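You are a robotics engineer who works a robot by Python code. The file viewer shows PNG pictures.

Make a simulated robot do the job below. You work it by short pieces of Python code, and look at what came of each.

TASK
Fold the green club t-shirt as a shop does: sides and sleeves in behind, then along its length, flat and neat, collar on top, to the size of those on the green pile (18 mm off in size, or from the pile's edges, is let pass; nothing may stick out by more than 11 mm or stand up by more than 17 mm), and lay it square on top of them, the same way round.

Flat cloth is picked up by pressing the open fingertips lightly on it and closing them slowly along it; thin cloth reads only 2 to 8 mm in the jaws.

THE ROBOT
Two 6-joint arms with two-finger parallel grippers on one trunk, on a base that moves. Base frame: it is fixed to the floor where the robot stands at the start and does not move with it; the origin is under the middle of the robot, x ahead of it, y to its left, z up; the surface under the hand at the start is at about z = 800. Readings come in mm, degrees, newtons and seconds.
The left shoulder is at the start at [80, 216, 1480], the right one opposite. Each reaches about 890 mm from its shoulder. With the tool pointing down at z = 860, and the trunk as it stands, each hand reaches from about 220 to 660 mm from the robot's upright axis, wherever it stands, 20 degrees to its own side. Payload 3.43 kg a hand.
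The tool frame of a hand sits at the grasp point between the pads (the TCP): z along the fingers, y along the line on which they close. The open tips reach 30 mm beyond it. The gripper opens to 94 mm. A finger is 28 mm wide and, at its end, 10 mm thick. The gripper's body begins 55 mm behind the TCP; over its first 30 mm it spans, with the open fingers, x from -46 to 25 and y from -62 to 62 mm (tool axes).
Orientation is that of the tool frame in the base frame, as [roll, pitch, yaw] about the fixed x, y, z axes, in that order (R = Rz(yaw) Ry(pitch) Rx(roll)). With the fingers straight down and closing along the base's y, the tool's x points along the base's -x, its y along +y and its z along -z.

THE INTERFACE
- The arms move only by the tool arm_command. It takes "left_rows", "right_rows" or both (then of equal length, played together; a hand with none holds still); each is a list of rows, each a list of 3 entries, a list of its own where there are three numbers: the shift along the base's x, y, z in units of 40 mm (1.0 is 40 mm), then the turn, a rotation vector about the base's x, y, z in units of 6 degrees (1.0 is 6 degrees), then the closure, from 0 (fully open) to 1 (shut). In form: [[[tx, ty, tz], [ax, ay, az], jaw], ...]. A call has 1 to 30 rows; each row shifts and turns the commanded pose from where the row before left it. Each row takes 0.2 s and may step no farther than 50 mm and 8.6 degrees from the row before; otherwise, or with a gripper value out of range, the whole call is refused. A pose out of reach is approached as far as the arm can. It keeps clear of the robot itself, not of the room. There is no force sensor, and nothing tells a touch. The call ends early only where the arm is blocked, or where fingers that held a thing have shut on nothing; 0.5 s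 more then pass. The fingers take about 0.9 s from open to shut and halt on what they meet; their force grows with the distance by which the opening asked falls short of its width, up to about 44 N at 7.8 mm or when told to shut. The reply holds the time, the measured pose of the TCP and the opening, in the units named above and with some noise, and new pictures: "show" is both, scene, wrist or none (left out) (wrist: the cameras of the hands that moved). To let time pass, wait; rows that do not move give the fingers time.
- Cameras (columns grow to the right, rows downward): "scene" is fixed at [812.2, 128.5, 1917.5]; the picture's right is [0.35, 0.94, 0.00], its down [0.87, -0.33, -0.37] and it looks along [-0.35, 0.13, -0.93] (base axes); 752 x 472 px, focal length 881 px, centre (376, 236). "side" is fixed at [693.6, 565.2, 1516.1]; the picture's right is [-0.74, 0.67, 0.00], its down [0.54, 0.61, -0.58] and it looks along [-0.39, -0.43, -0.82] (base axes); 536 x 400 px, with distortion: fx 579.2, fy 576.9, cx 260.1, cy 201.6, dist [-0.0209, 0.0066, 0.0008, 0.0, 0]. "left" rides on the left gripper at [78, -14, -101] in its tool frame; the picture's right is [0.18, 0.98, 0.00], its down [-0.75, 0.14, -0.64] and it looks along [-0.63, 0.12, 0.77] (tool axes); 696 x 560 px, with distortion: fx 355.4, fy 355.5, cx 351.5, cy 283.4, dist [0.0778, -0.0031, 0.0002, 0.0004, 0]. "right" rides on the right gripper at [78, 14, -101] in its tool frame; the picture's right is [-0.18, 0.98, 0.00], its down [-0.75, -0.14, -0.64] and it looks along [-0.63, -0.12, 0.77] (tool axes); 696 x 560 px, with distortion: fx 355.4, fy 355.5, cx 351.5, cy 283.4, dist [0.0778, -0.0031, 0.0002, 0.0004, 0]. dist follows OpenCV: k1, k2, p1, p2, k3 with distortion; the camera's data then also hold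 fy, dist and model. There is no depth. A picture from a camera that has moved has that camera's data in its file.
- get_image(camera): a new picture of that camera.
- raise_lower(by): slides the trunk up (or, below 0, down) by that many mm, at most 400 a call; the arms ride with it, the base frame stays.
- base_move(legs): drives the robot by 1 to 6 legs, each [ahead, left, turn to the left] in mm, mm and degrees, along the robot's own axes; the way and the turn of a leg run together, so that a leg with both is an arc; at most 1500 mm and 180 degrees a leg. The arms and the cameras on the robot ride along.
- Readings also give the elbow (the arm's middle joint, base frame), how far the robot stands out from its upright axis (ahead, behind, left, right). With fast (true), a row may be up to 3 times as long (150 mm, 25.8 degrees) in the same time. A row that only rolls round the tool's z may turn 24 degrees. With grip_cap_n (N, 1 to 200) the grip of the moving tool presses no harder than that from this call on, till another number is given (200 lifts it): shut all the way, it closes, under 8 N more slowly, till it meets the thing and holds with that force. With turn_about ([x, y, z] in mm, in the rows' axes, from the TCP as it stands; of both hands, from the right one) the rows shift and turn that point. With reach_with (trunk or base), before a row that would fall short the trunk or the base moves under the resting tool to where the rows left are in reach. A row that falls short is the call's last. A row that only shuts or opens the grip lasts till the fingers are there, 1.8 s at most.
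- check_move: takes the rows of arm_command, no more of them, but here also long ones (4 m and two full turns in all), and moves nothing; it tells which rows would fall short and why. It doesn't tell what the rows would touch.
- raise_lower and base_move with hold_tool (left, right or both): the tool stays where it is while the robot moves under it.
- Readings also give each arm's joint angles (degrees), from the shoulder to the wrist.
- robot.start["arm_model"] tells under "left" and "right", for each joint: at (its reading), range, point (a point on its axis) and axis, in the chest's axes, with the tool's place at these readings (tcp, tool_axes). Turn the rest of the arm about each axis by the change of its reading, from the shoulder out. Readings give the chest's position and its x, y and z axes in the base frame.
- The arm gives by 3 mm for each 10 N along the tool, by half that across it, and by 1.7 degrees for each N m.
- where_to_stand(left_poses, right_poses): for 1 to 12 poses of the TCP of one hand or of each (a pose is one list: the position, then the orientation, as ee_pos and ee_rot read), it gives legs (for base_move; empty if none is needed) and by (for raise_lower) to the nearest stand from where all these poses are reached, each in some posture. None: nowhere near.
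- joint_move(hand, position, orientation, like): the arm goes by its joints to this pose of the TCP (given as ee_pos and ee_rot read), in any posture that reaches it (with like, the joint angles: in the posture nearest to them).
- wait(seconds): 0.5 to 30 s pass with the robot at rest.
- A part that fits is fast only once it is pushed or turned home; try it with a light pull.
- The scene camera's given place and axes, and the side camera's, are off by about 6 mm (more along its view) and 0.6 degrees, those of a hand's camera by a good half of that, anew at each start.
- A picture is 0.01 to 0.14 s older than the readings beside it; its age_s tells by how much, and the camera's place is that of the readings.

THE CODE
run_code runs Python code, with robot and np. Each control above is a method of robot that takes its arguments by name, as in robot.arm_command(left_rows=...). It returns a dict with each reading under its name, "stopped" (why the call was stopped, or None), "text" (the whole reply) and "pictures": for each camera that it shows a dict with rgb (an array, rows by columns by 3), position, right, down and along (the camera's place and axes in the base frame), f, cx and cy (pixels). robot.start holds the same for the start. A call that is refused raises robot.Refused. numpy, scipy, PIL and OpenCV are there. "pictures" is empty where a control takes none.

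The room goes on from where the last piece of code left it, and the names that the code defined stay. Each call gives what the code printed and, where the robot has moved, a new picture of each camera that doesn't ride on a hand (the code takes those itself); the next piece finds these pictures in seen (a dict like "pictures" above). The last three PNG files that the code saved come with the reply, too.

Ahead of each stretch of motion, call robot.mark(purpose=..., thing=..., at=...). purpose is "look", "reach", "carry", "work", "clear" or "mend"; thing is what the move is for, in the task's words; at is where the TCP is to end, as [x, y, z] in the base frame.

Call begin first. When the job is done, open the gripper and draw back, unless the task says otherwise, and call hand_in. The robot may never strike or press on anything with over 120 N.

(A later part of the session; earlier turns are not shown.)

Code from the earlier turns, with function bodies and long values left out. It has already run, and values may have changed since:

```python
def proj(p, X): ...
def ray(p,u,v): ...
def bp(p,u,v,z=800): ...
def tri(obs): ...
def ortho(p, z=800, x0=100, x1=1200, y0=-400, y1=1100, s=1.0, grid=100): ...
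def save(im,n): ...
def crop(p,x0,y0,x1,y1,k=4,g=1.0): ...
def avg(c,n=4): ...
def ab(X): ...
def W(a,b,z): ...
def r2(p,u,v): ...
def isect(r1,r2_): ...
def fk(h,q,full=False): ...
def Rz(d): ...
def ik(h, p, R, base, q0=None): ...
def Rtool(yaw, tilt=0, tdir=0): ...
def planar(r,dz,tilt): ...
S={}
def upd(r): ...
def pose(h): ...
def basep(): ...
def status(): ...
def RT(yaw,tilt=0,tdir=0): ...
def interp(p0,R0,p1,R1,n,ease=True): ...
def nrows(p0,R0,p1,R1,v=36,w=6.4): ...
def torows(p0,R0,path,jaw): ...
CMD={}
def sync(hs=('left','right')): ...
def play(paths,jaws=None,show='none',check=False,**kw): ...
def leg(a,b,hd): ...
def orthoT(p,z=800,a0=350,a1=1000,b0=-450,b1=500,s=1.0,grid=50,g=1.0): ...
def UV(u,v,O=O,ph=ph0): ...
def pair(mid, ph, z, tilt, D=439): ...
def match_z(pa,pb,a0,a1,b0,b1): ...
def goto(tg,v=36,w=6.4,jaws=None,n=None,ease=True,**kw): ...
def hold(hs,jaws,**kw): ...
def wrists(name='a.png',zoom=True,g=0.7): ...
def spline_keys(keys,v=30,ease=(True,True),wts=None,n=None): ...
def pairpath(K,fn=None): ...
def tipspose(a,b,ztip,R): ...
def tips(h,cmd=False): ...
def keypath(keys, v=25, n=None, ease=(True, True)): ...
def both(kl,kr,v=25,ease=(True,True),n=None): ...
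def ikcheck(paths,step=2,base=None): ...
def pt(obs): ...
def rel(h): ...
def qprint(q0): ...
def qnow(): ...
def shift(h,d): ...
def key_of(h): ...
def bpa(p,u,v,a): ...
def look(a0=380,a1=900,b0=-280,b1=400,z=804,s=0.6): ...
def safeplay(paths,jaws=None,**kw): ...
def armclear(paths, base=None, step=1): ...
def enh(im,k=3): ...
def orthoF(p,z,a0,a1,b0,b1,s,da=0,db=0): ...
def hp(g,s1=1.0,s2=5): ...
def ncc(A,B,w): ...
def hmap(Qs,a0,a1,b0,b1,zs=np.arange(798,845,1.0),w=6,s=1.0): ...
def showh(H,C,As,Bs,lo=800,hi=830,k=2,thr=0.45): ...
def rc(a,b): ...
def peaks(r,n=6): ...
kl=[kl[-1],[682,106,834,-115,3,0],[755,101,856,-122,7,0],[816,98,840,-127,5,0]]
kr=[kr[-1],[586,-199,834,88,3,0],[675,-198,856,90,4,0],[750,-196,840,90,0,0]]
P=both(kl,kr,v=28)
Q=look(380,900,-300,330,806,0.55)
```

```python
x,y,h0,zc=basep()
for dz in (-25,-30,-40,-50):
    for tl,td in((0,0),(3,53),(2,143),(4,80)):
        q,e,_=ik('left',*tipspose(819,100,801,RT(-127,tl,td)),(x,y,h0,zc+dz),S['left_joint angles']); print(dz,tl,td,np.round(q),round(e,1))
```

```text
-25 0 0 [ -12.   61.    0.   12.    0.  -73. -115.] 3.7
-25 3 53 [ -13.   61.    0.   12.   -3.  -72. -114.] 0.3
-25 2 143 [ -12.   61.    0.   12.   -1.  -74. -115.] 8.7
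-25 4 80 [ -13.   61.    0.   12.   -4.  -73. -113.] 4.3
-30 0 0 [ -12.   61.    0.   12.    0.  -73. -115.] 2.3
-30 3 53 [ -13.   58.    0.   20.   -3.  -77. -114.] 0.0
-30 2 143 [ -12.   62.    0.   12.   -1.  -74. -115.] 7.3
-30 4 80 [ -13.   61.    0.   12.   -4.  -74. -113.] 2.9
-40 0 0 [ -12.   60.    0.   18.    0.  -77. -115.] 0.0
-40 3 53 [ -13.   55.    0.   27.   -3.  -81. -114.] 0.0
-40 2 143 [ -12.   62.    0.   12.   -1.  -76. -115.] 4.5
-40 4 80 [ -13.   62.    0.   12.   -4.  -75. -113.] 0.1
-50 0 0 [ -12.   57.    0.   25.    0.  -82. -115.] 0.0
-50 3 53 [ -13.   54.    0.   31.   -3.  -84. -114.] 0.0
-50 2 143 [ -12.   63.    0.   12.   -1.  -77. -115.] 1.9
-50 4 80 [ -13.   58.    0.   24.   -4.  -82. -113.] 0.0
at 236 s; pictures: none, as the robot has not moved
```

```python
robot.mark(purpose='reach',thing='far cuff and far hem corner of the green club t-shirt',at=[float(x) for x in tipspose(816,94,800.8,RT(-126.5,2.5,45))[0]])
upd(robot.raise_lower(by=-31)); sync(); status()
tg={'left':tipspose(816,94,800.8,RT(-126.5,2.5,45)),'right':tipspose(747.5,-193,800.8,RT(90,3,180))}
P={h:interp(*CMD[h],*tg[h],3,True) for h in tg}; ikcheck(P,1)
safeplay(P,{'left':0.55,'right':0.5}); print(tips('left'),tips('right')); status()
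Qw=wrists('b.png')
```

```text
left ab [813.4  99.1 839.4] z-axis(ab) [0.09, 0.0, -1.0] open 42.8 q [-12.7, 48.0, 0.0, 41.2, -1.1, -84.4, -114.6]
right ab [ 749.7 -195.6  839.6] z-axis(ab) [0.0, -0.0, -1.0] open 45.4 q [-0.3, 33.4, 0.0, 68.0, -0.1, -101.3, -89.6]
base ab [ 119.    11.6 1299.9] hd 23.1 t 236.6 stopped None
left maxerr 0.0 qmin [ -13.1   49.7    0.    24.8   -2.1  -83.4 -114.5] qmax [ -12.5   55.5    0.    37.5   -1.4  -79.  -113.1]
right maxerr 0.0 qmin [  -1.    34.1    0.    62.6   -0.1 -101.2  -89.2] qmax [  -0.8   35.6    0.    66.3    0.  -101.2  -88.9]
left err [0.2 0.7 1.8]
right err [-0.6 -0.3  1.3]
[816.2  94.7 802.6] [ 747.  -193.3  802.1]
left ab [815.3  93.8 832.6] z-axis(ab) [0.03, 0.03, -1.0] open 42.8 q [-13.4, 55.6, 0.0, 24.8, -2.2, -79.1, -112.6]
right ab [ 748.5 -193.3  832.1] z-axis(ab) [-0.05, -0.0, -1.0] open 47.9 q [-0.6, 35.4, 0.0, 63.1, -0.1, -101.5, -89.2]
base ab [ 119.    11.6 1299.9] hd 23.1 t 237.9 stopped None
at 238 s; pictures: scene, side, b.png
```

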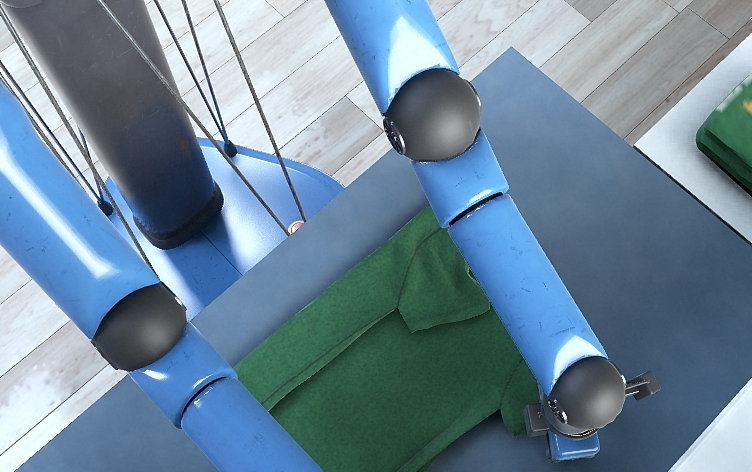

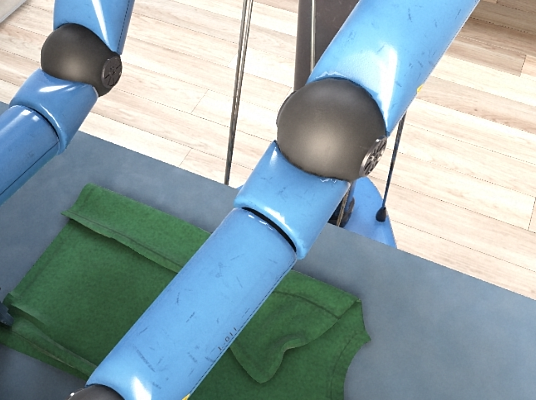

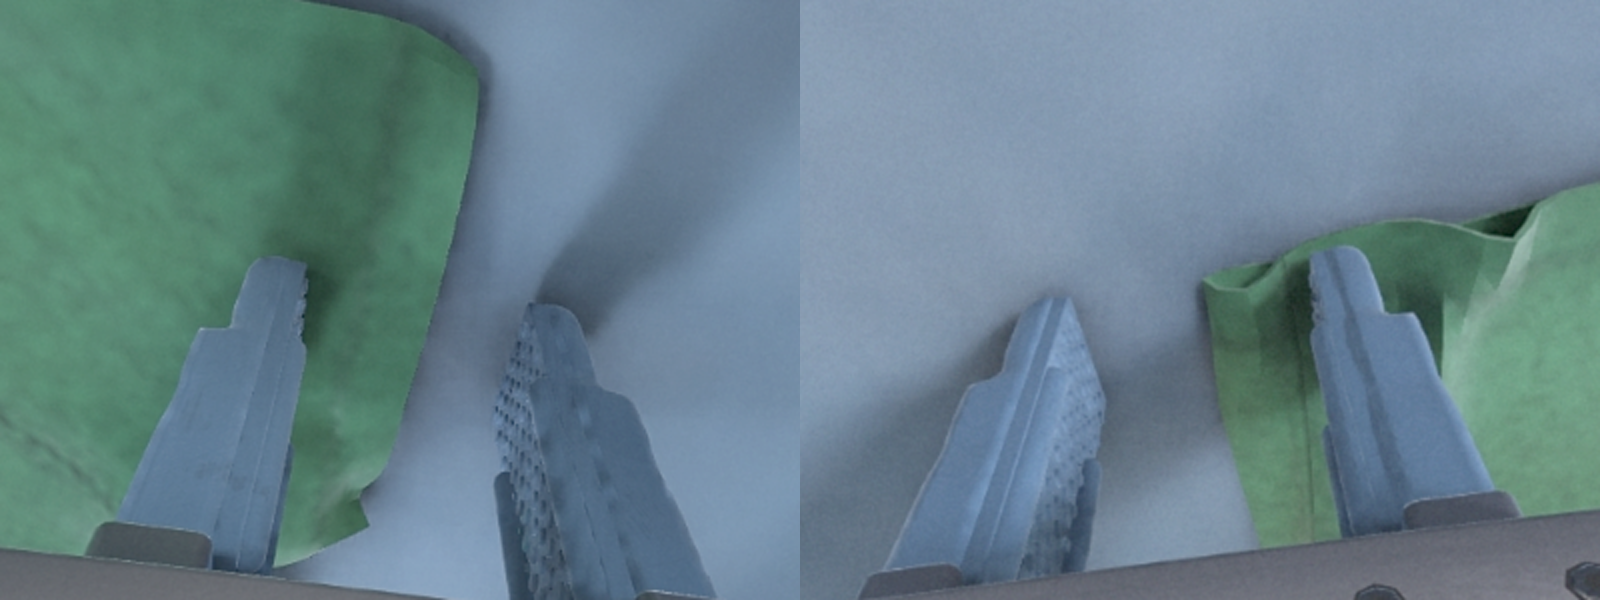

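```python
j=[0.68,0.8,0.93,1]
hold(['left','right'],{'left':j,'right':j}); status()
Q=look(380,900,-300,330,806,0.55)
```

```text
left err [-0.8  0.5  1.7]
right err [-0.4  0.1  1.7]
left ab [814.3  93.6 832.5] z-axis(ab) [0.04, 0.03, -1.0] open 2.7 q [-13.5, 54.5, 0.0, 27.0, -2.2, -80.0, -112.6]
right ab [ 748.7 -192.9  832.5] z-axis(ab) [-0.05, -0.0, -1.0] open 2.5 q [-0.6, 35.5, 0.0, 63.0, 0.0, -101.6, -89.3]
base ab [ 119.    11.6 1299.9] hd 23.1 t 245.3 stopped None
at 245 s; pictures: scene, side, a.png, b.png, c.png
```

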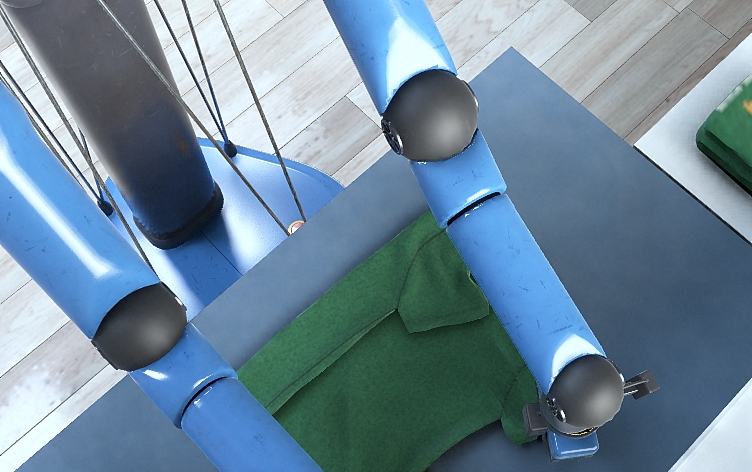

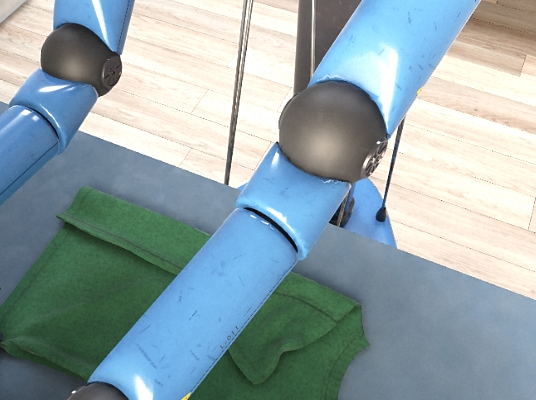

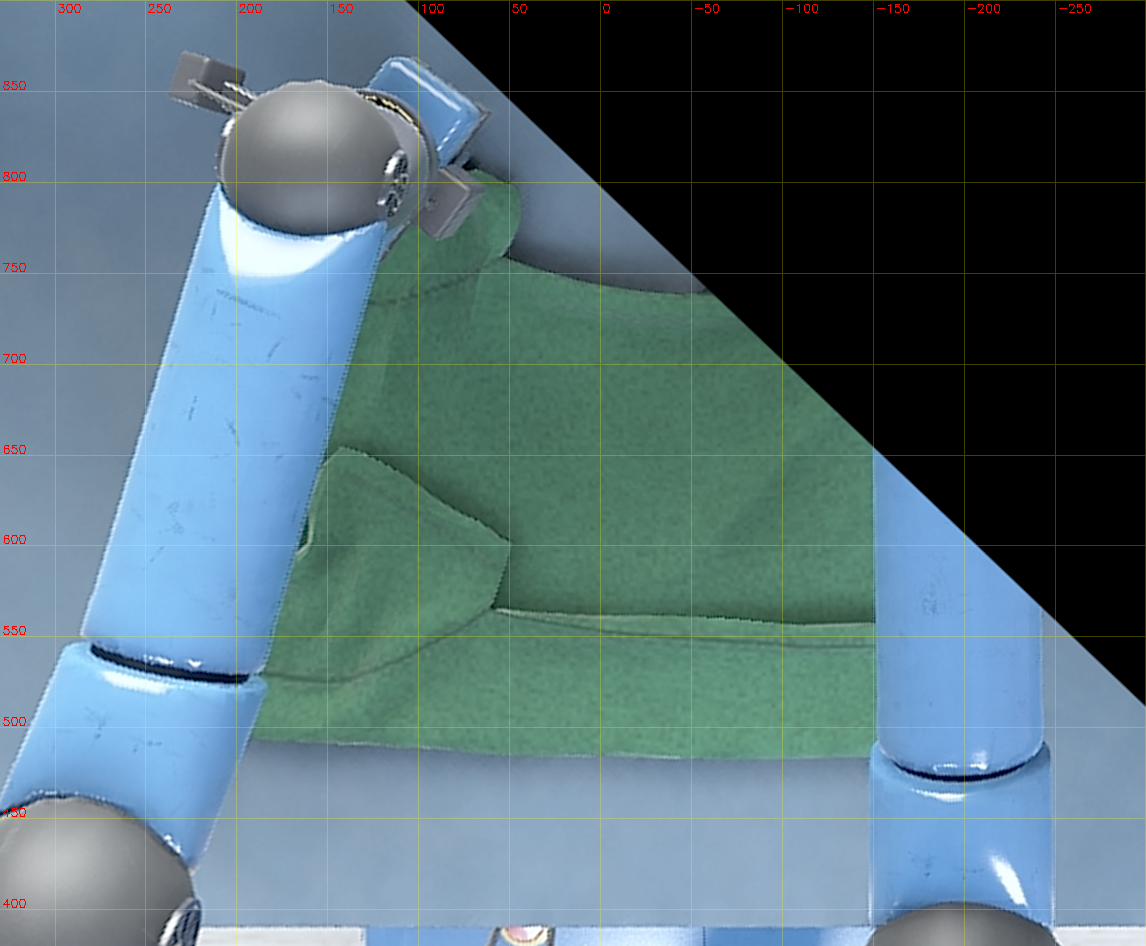

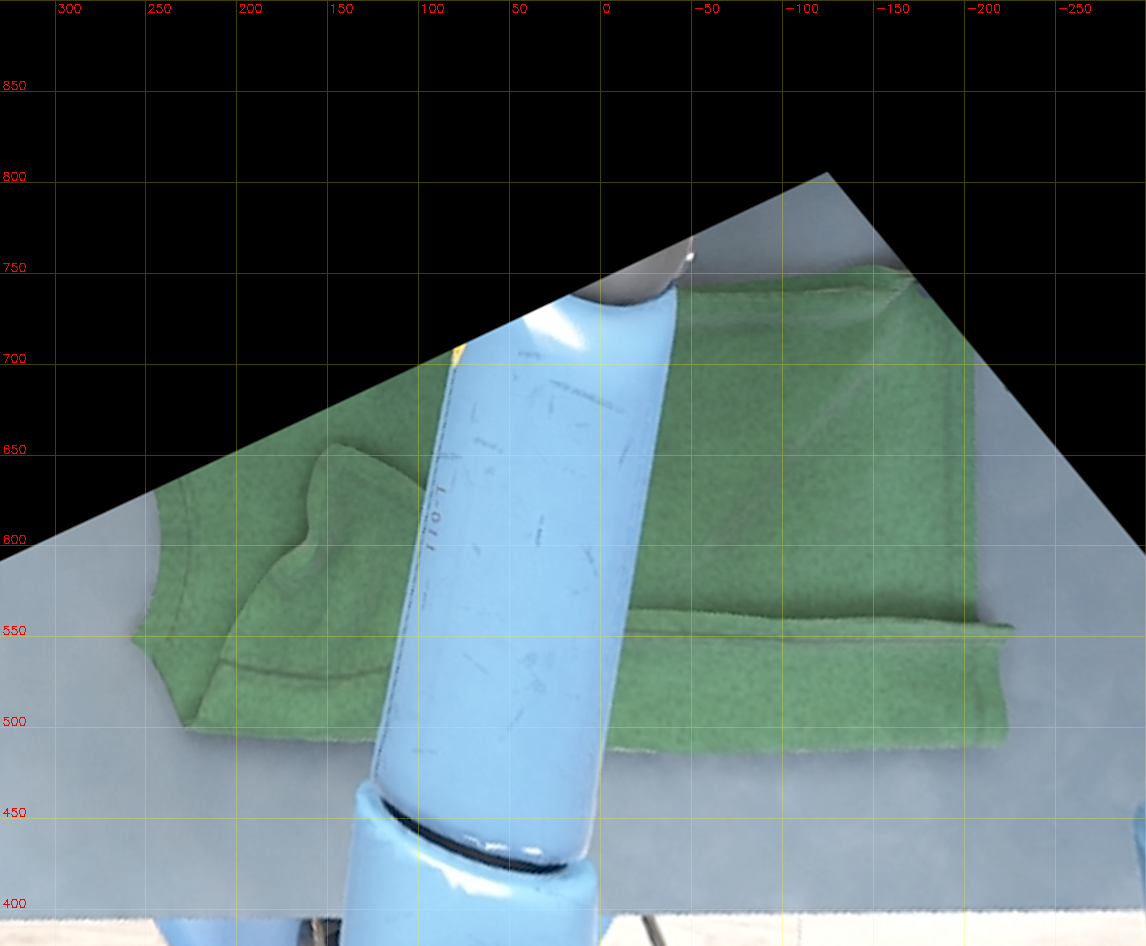

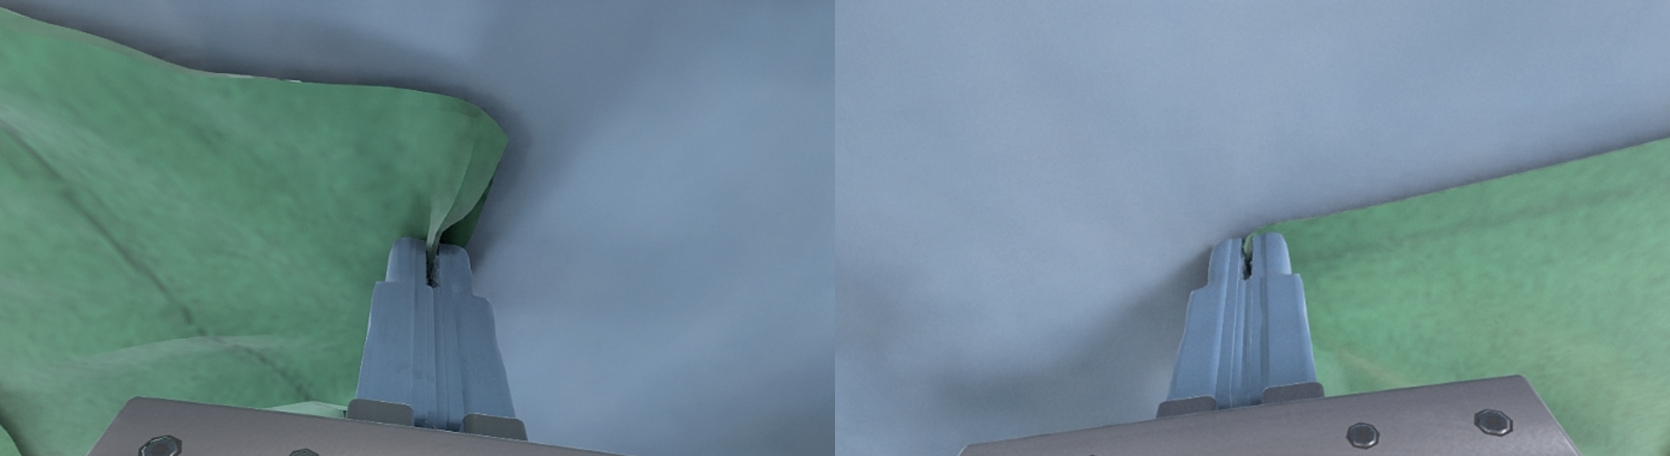

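```python
kl=[[816,94,800.8,-126.5,2.5,45],[809,100,823,-124,8,10],[770,106,872,-112,18,0],[712,109,914,-96,28,0],[665,110,914,-82,30,0],[612,110,864,-64,24,0],[584,110,825,-54,18,0]]
kr=[[747.5,-193,800.8,90,-3,0],[746,-193,812,90,0,0],[735,-194,828,90,5,0],[703,-194,853,90,12,0],[676,-194,856,90,15,0],[647,-194,835,90,14,0],[635,-194,817,90,12,0]]
P=both(kl,kr,v=16); ikcheck(P,1)
robot.mark(purpose='work',thing='green club t-shirt: fold far side and sleeve in',at=[float(x) for x in P['left'][-1][0]])
safeplay(P); status()
Q=look(420,800,-280,320,808,0.5)
```

```text
n 23 dist [296.4 298.7 300.7 302.1 303.5 304.8 305.9 307.  308.1 308.9 309.2 309.2 309.4 309.6 309.7 309.1 308.3 307.7 307.4 307.5 307.8 308.1 308.4]
left maxerr 0.0 qmin [ -20.7   -0.4    0.    33.8   -9.4 -100.2 -112.6] qmax [-13.1  51.5   0.  121.1  -2.8 -82.7 -35.5]
right maxerr 0.0 qmin [  -1.3    7.4    0.    64.2   -0.4 -105.2  -88.9] qmax [  -1.    34.9    0.   108.9    0.  -101.5  -88.6]
left err [-0.2 -0.2  0.1]
right err [-0.6 -0.5 -1. ]
left ab [574.5 109.8 853.6] z-axis(ab) [0.31, -0.0, -0.95] open 2.5 q [-21.4, -0.4, 0.0, 117.4, -6.5, -100.0, -34.7]
right ab [ 628.2 -194.5  845.3] z-axis(ab) [0.21, -0.0, -0.98] open 2.5 q [-0.7, 7.1, 0.0, 108.0, -0.2, -102.9, -89.1]
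base ab [ 119.    11.6 1299.9] hd 23.1 t 250.4 stopped None
at 251 s; pictures: scene, side, a.png, b.png, c.png
```

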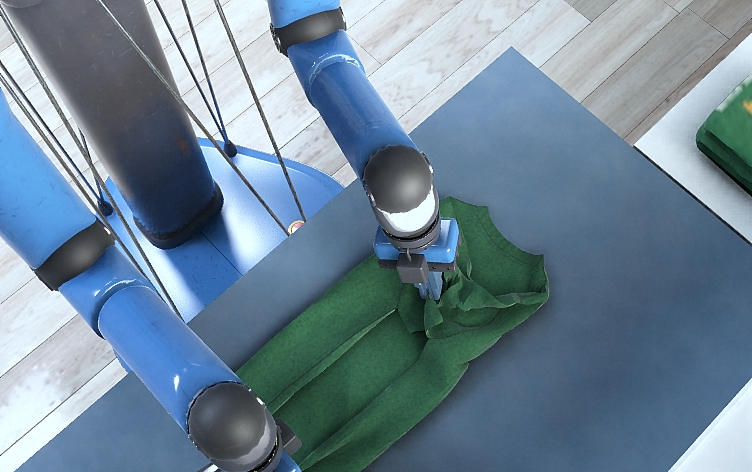

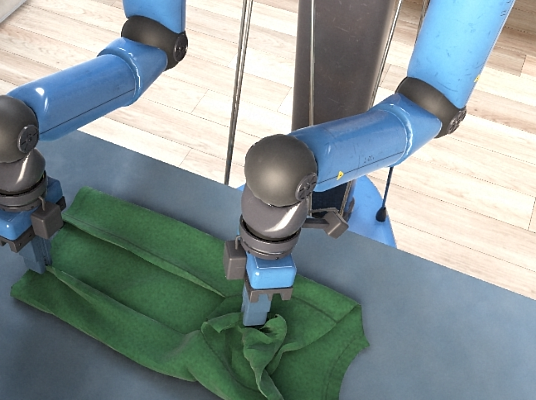

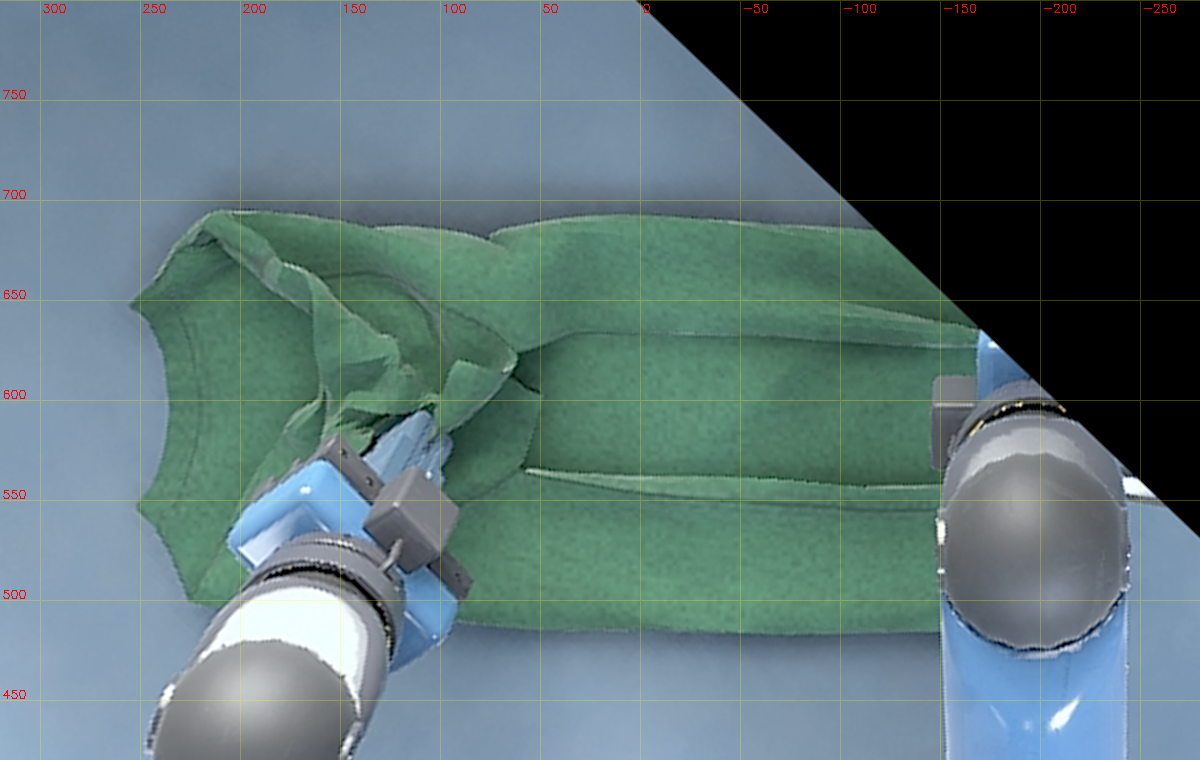

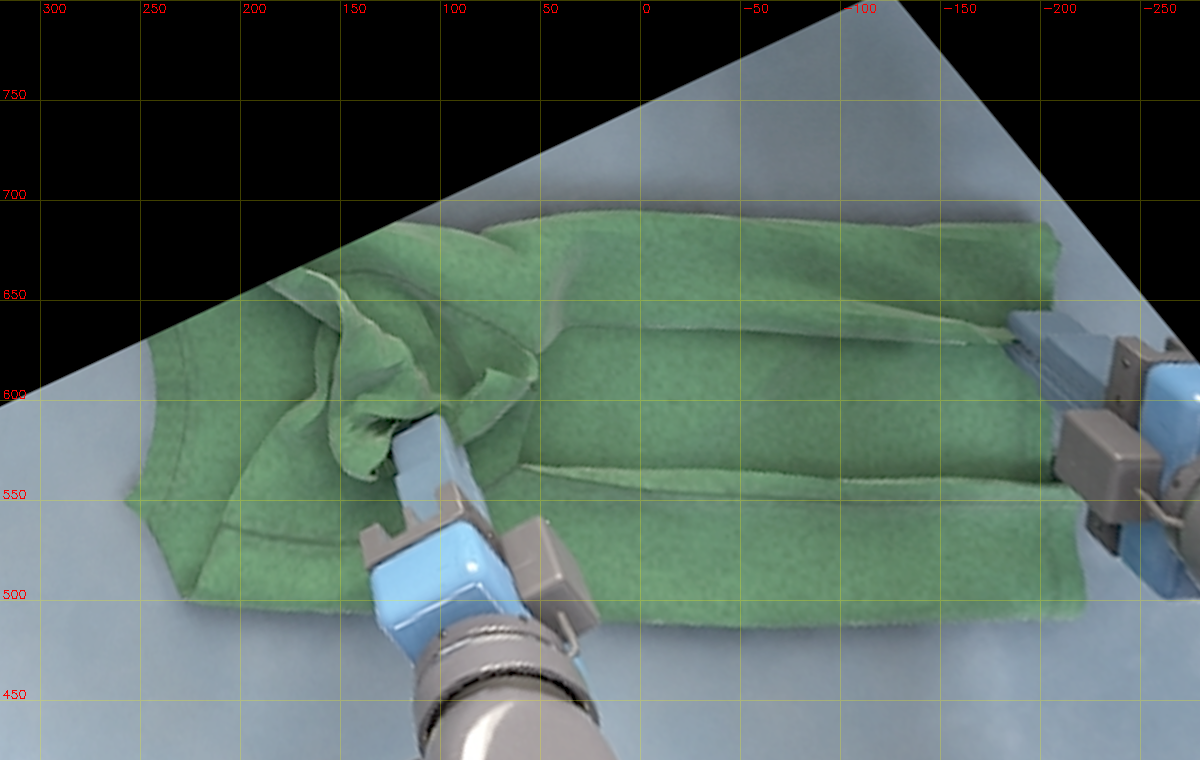

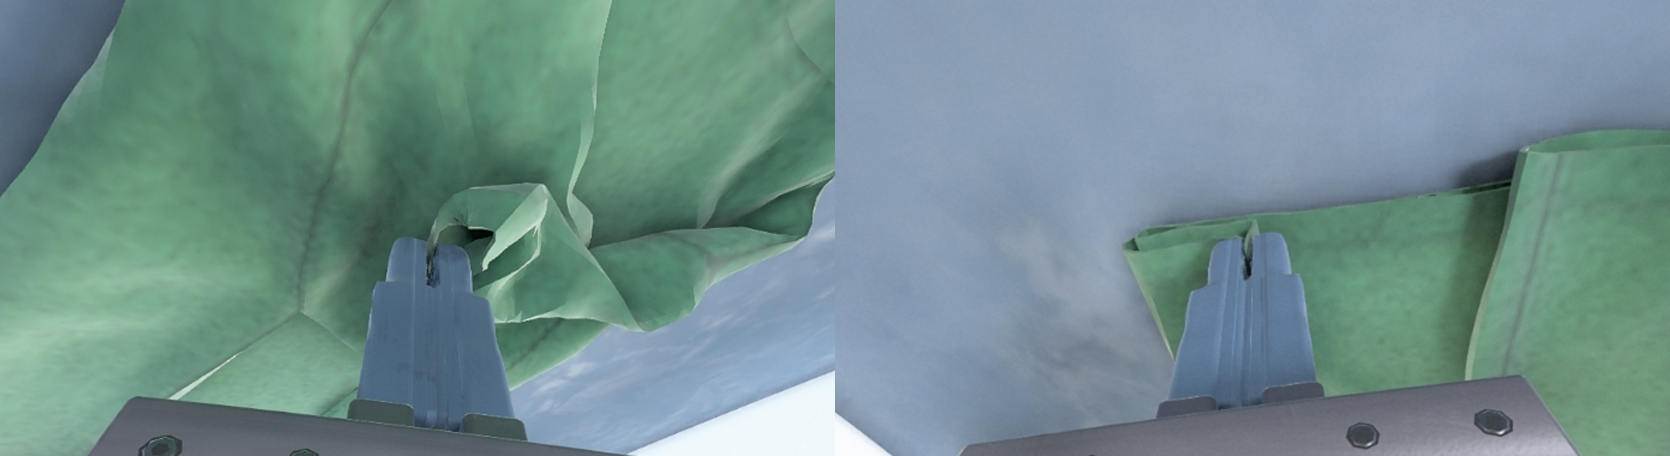

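```python
Q2={c:avg(c,10) for c in ['scene','side','left']}
save(crop(Q2['scene'],390,220,570,390,6,0.65),'a.png')
save(crop(Q2['side'],170,280,350,400,6,0.65),'b.png')
save(crop(Q2['left'],300,100,696,380,3,0.8),'c.png')
```

```text
at 251 s; pictures: a.png, b.png, c.png
```

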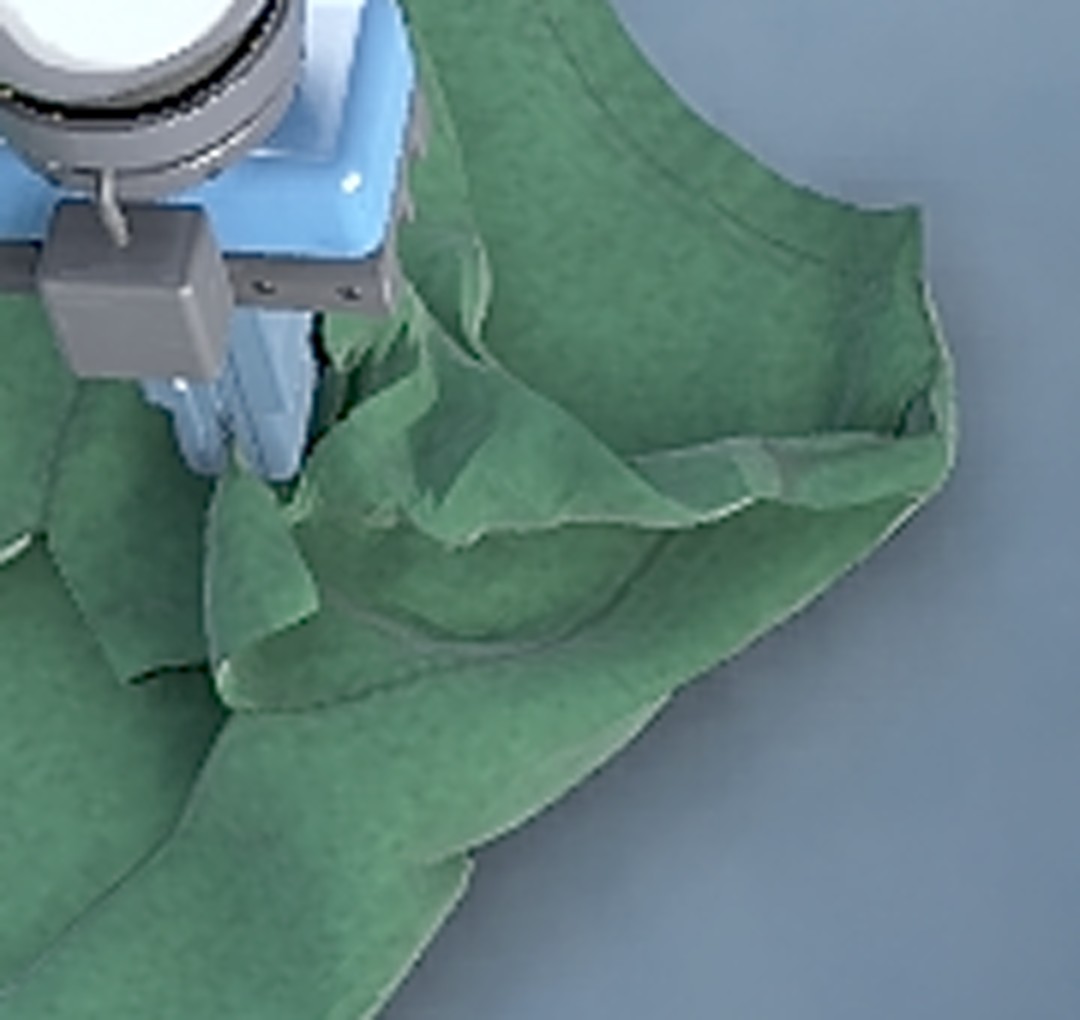

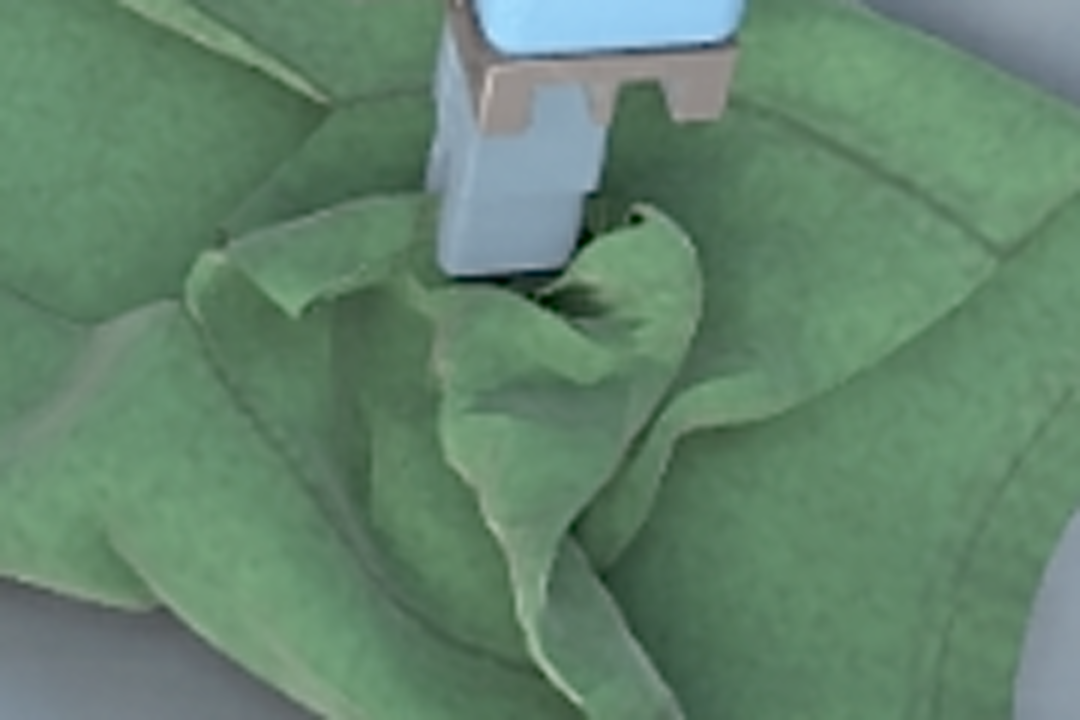

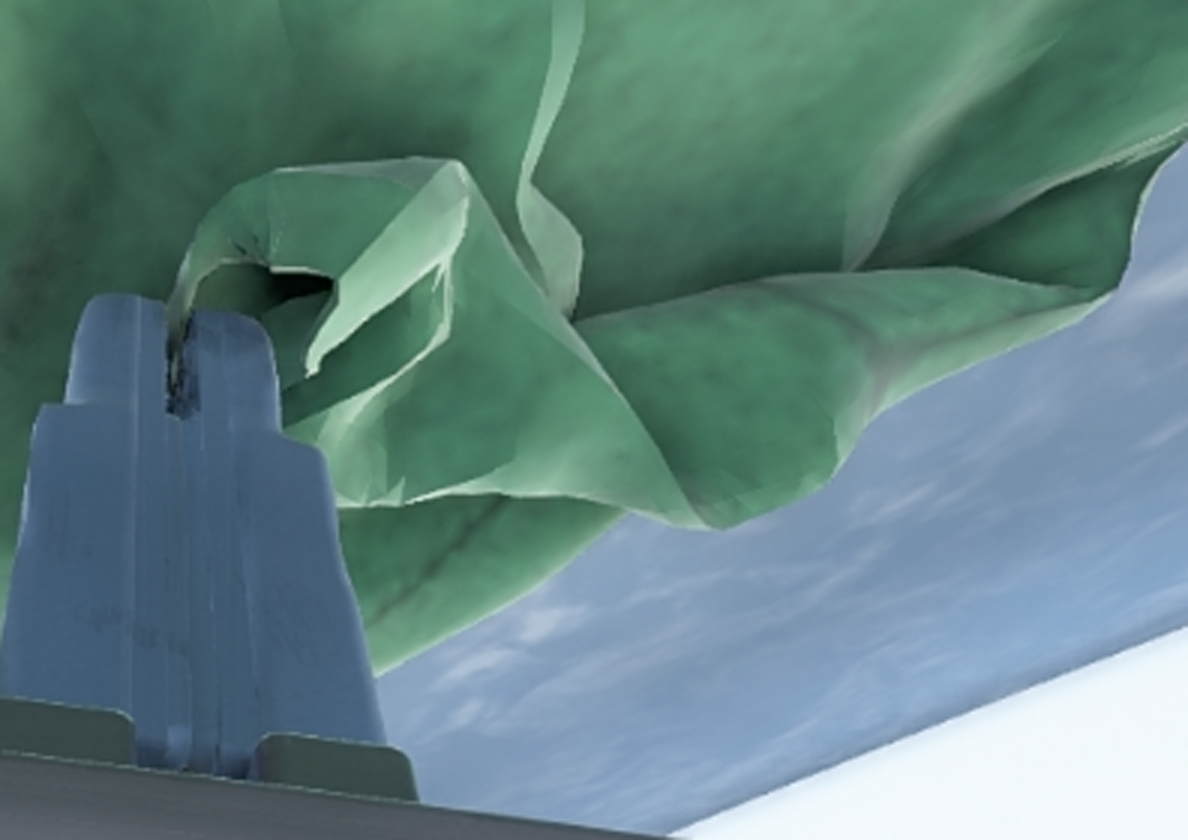

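```python
kl=[kl[-1],[576,113,821,-56,16,0],[570,116,819,-58,14,0]]
kr=[kr[-1],[631,-194,814,90,8,0],[627,-194,812,90,4,0]]
P=both(kl,kr,n=3); safeplay(P)
kl=[kl[-1],[565,114,819,-58,14,0],[559,110,819,-58,14,0]]
kr=[kr[-1],[620,-194,811,90,4,0],[613,-194,810,90,4,0]]
P=both(kl,kr,n=3)
robot.mark(purpose='clear',thing='far side of the green club t-shirt',at=[float(x) for x in P['left'][-1][0]])
safeplay(P,{'left':[0.8,0.74,0.74],'right':[0.8,0.7,0.7]}); status()
Q=look(420,800,-280,320,808,0.5)
```

```text
n 3 dist [310.7 313.  315.3]
left err [ 0.2  0.2 -0.3]
right err [ 0.5 -0.  -0.3]
n 3 dist [313.7 311.7 308.9]
left err [-0.5 -0.1 -0. ]
right err [-0.4 -0.4 -0.8]
left ab [551.2 109.9 848.1] z-axis(ab) [0.25, 0.0, -0.97] open 24.3 q [-22.2, -2.0, 0.0, 118.8, -5.7, -103.4, -37.8]
right ab [ 610.5 -194.4  839.1] z-axis(ab) [0.07, -0.0, -1.0] open 28.5 q [-0.7, 8.6, 0.0, 105.6, -0.1, -110.2, -89.1]
base ab [ 119.    11.6 1299.9] hd 23.1 t 252.6 stopped None
at 253 s; pictures: scene, side, a.png, b.png, c.png
```

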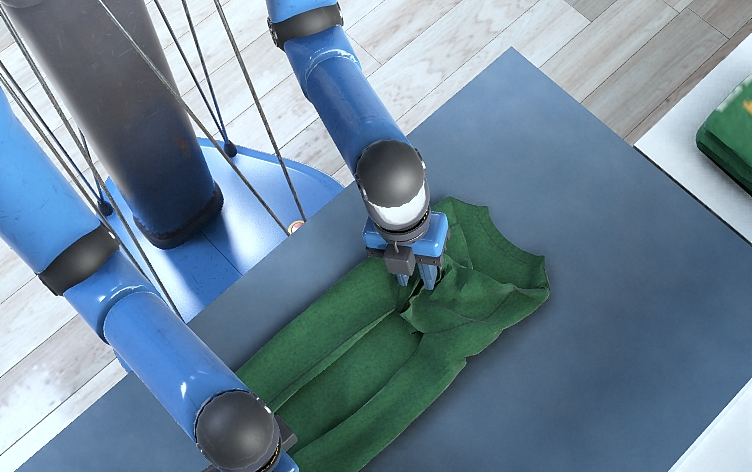

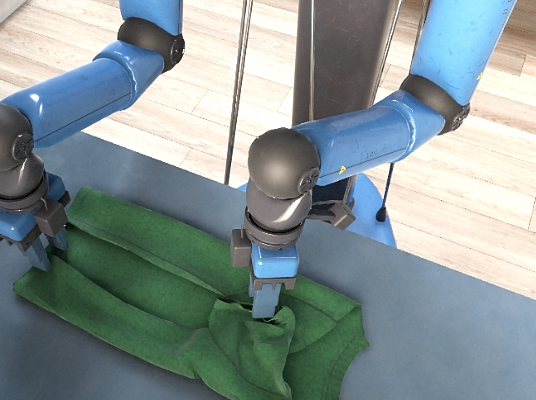

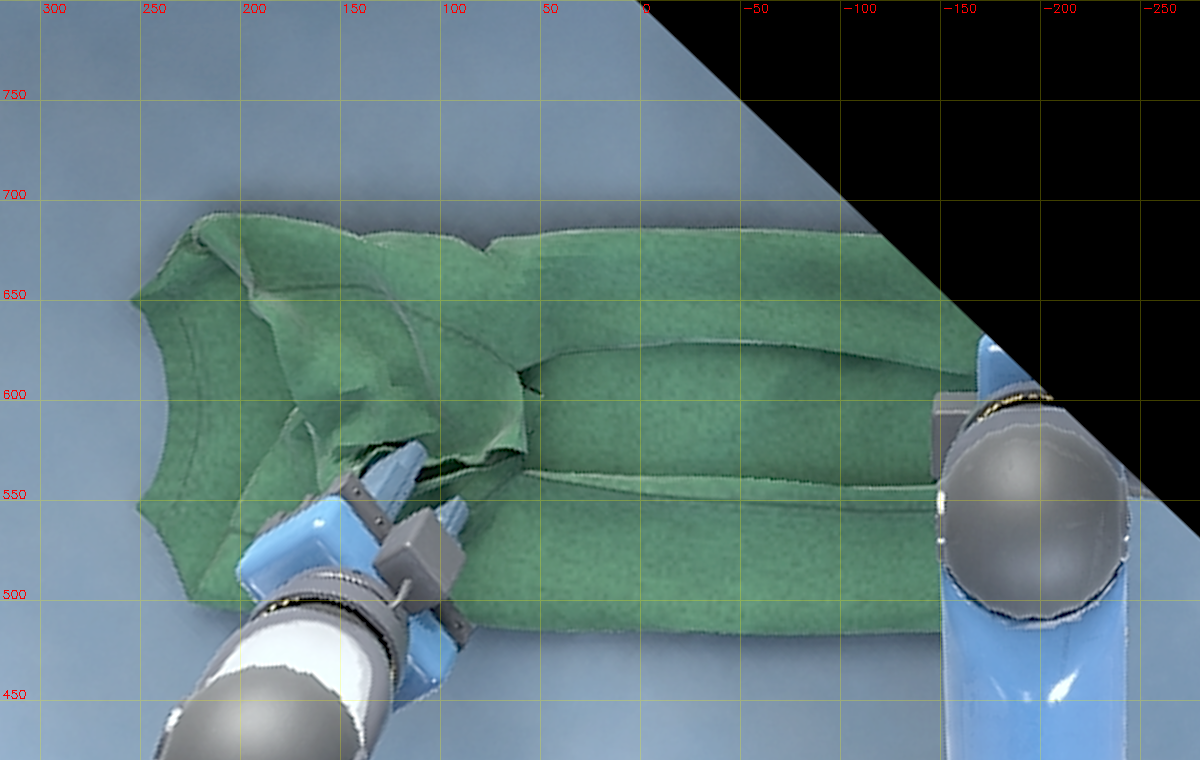

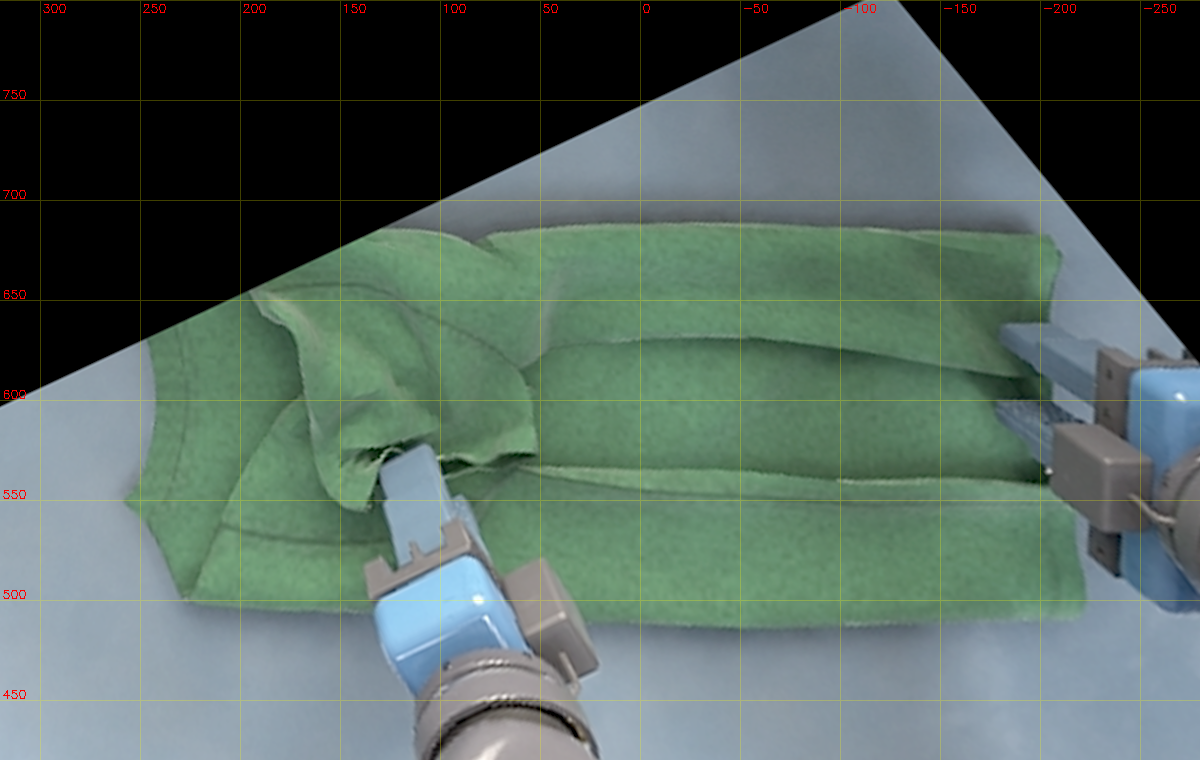

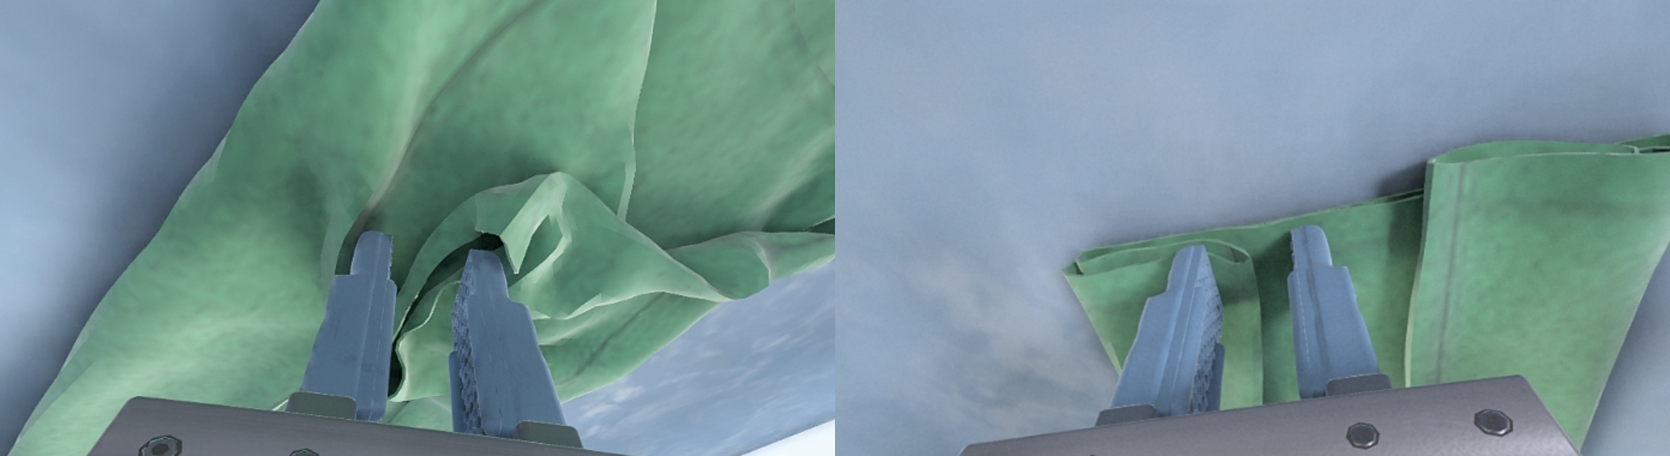

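```python
kl=[kl[-1],[548,112,832,-62,15,0],[536,124,856,-70,17,0]]
kr=[kr[-1],[606,-195,822,90,5,0],[590,-200,842,90,8,0]]
P=both(kl,kr,n=5); ikcheck(P,1)
robot.mark(purpose='mend',thing='far sleeve of the green club t-shirt: smooth its tip',at=[float(x) for x in P['left'][-1][0]])
safeplay(P,{'left':0.62,'right':0.55}); status()
Q2={c:avg(c,10) for c in ['scene','side','left']}
save(np.hstack([orthoT(Q2[c],815,470,720,20,280,0.35,grid=20,g=0.65) for c in ('scene','side')]),'a.png')
save(showh(*hmap(Q2,470,720,-230,280,zs=np.arange(798,860,1.0),w=4),hi=845),'b.png')
save(crop(Q2['left'],200,60,696,380,2.5,0.8),'c.png')
```

```text
n 5 dist [309.8 312.4 318.6 325.  328.8]
left maxerr 0.0 qmin [ -21.9   -5.3    0.   119.9   -6.3 -107.6  -51.7] qmax [ -21.1   -2.3    0.   128.9   -5.3 -104.2  -39.8]
right maxerr 0.0 qmin [  -1.3    4.8    0.   106.5   -0.1 -113.2  -89.4] qmax [  -0.5    8.6    0.   116.4   -0.1 -110.8  -88.6]
left err [-0.   0.2  0. ]
right err [-0.6 -0.4 -1.6]
left ab [527.2 124.2 884.7] z-axis(ab) [0.29, 0.0, -0.96] open 35.3 q [-21.9, -5.2, 0.0, 128.9, -6.6, -107.8, -51.0]
right ab [ 585.2 -200.4  870.1] z-axis(ab) [0.14, 0.0, -0.99] open 42.6 q [0.2, 4.4, 0.0, 116.6, 0.1, -113.0, -89.9]
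base ab [ 119.    11.6 1299.9] hd 23.1 t 254.1 stopped None
at 254 s; pictures: scene, side, a.png, b.png, c.png
```

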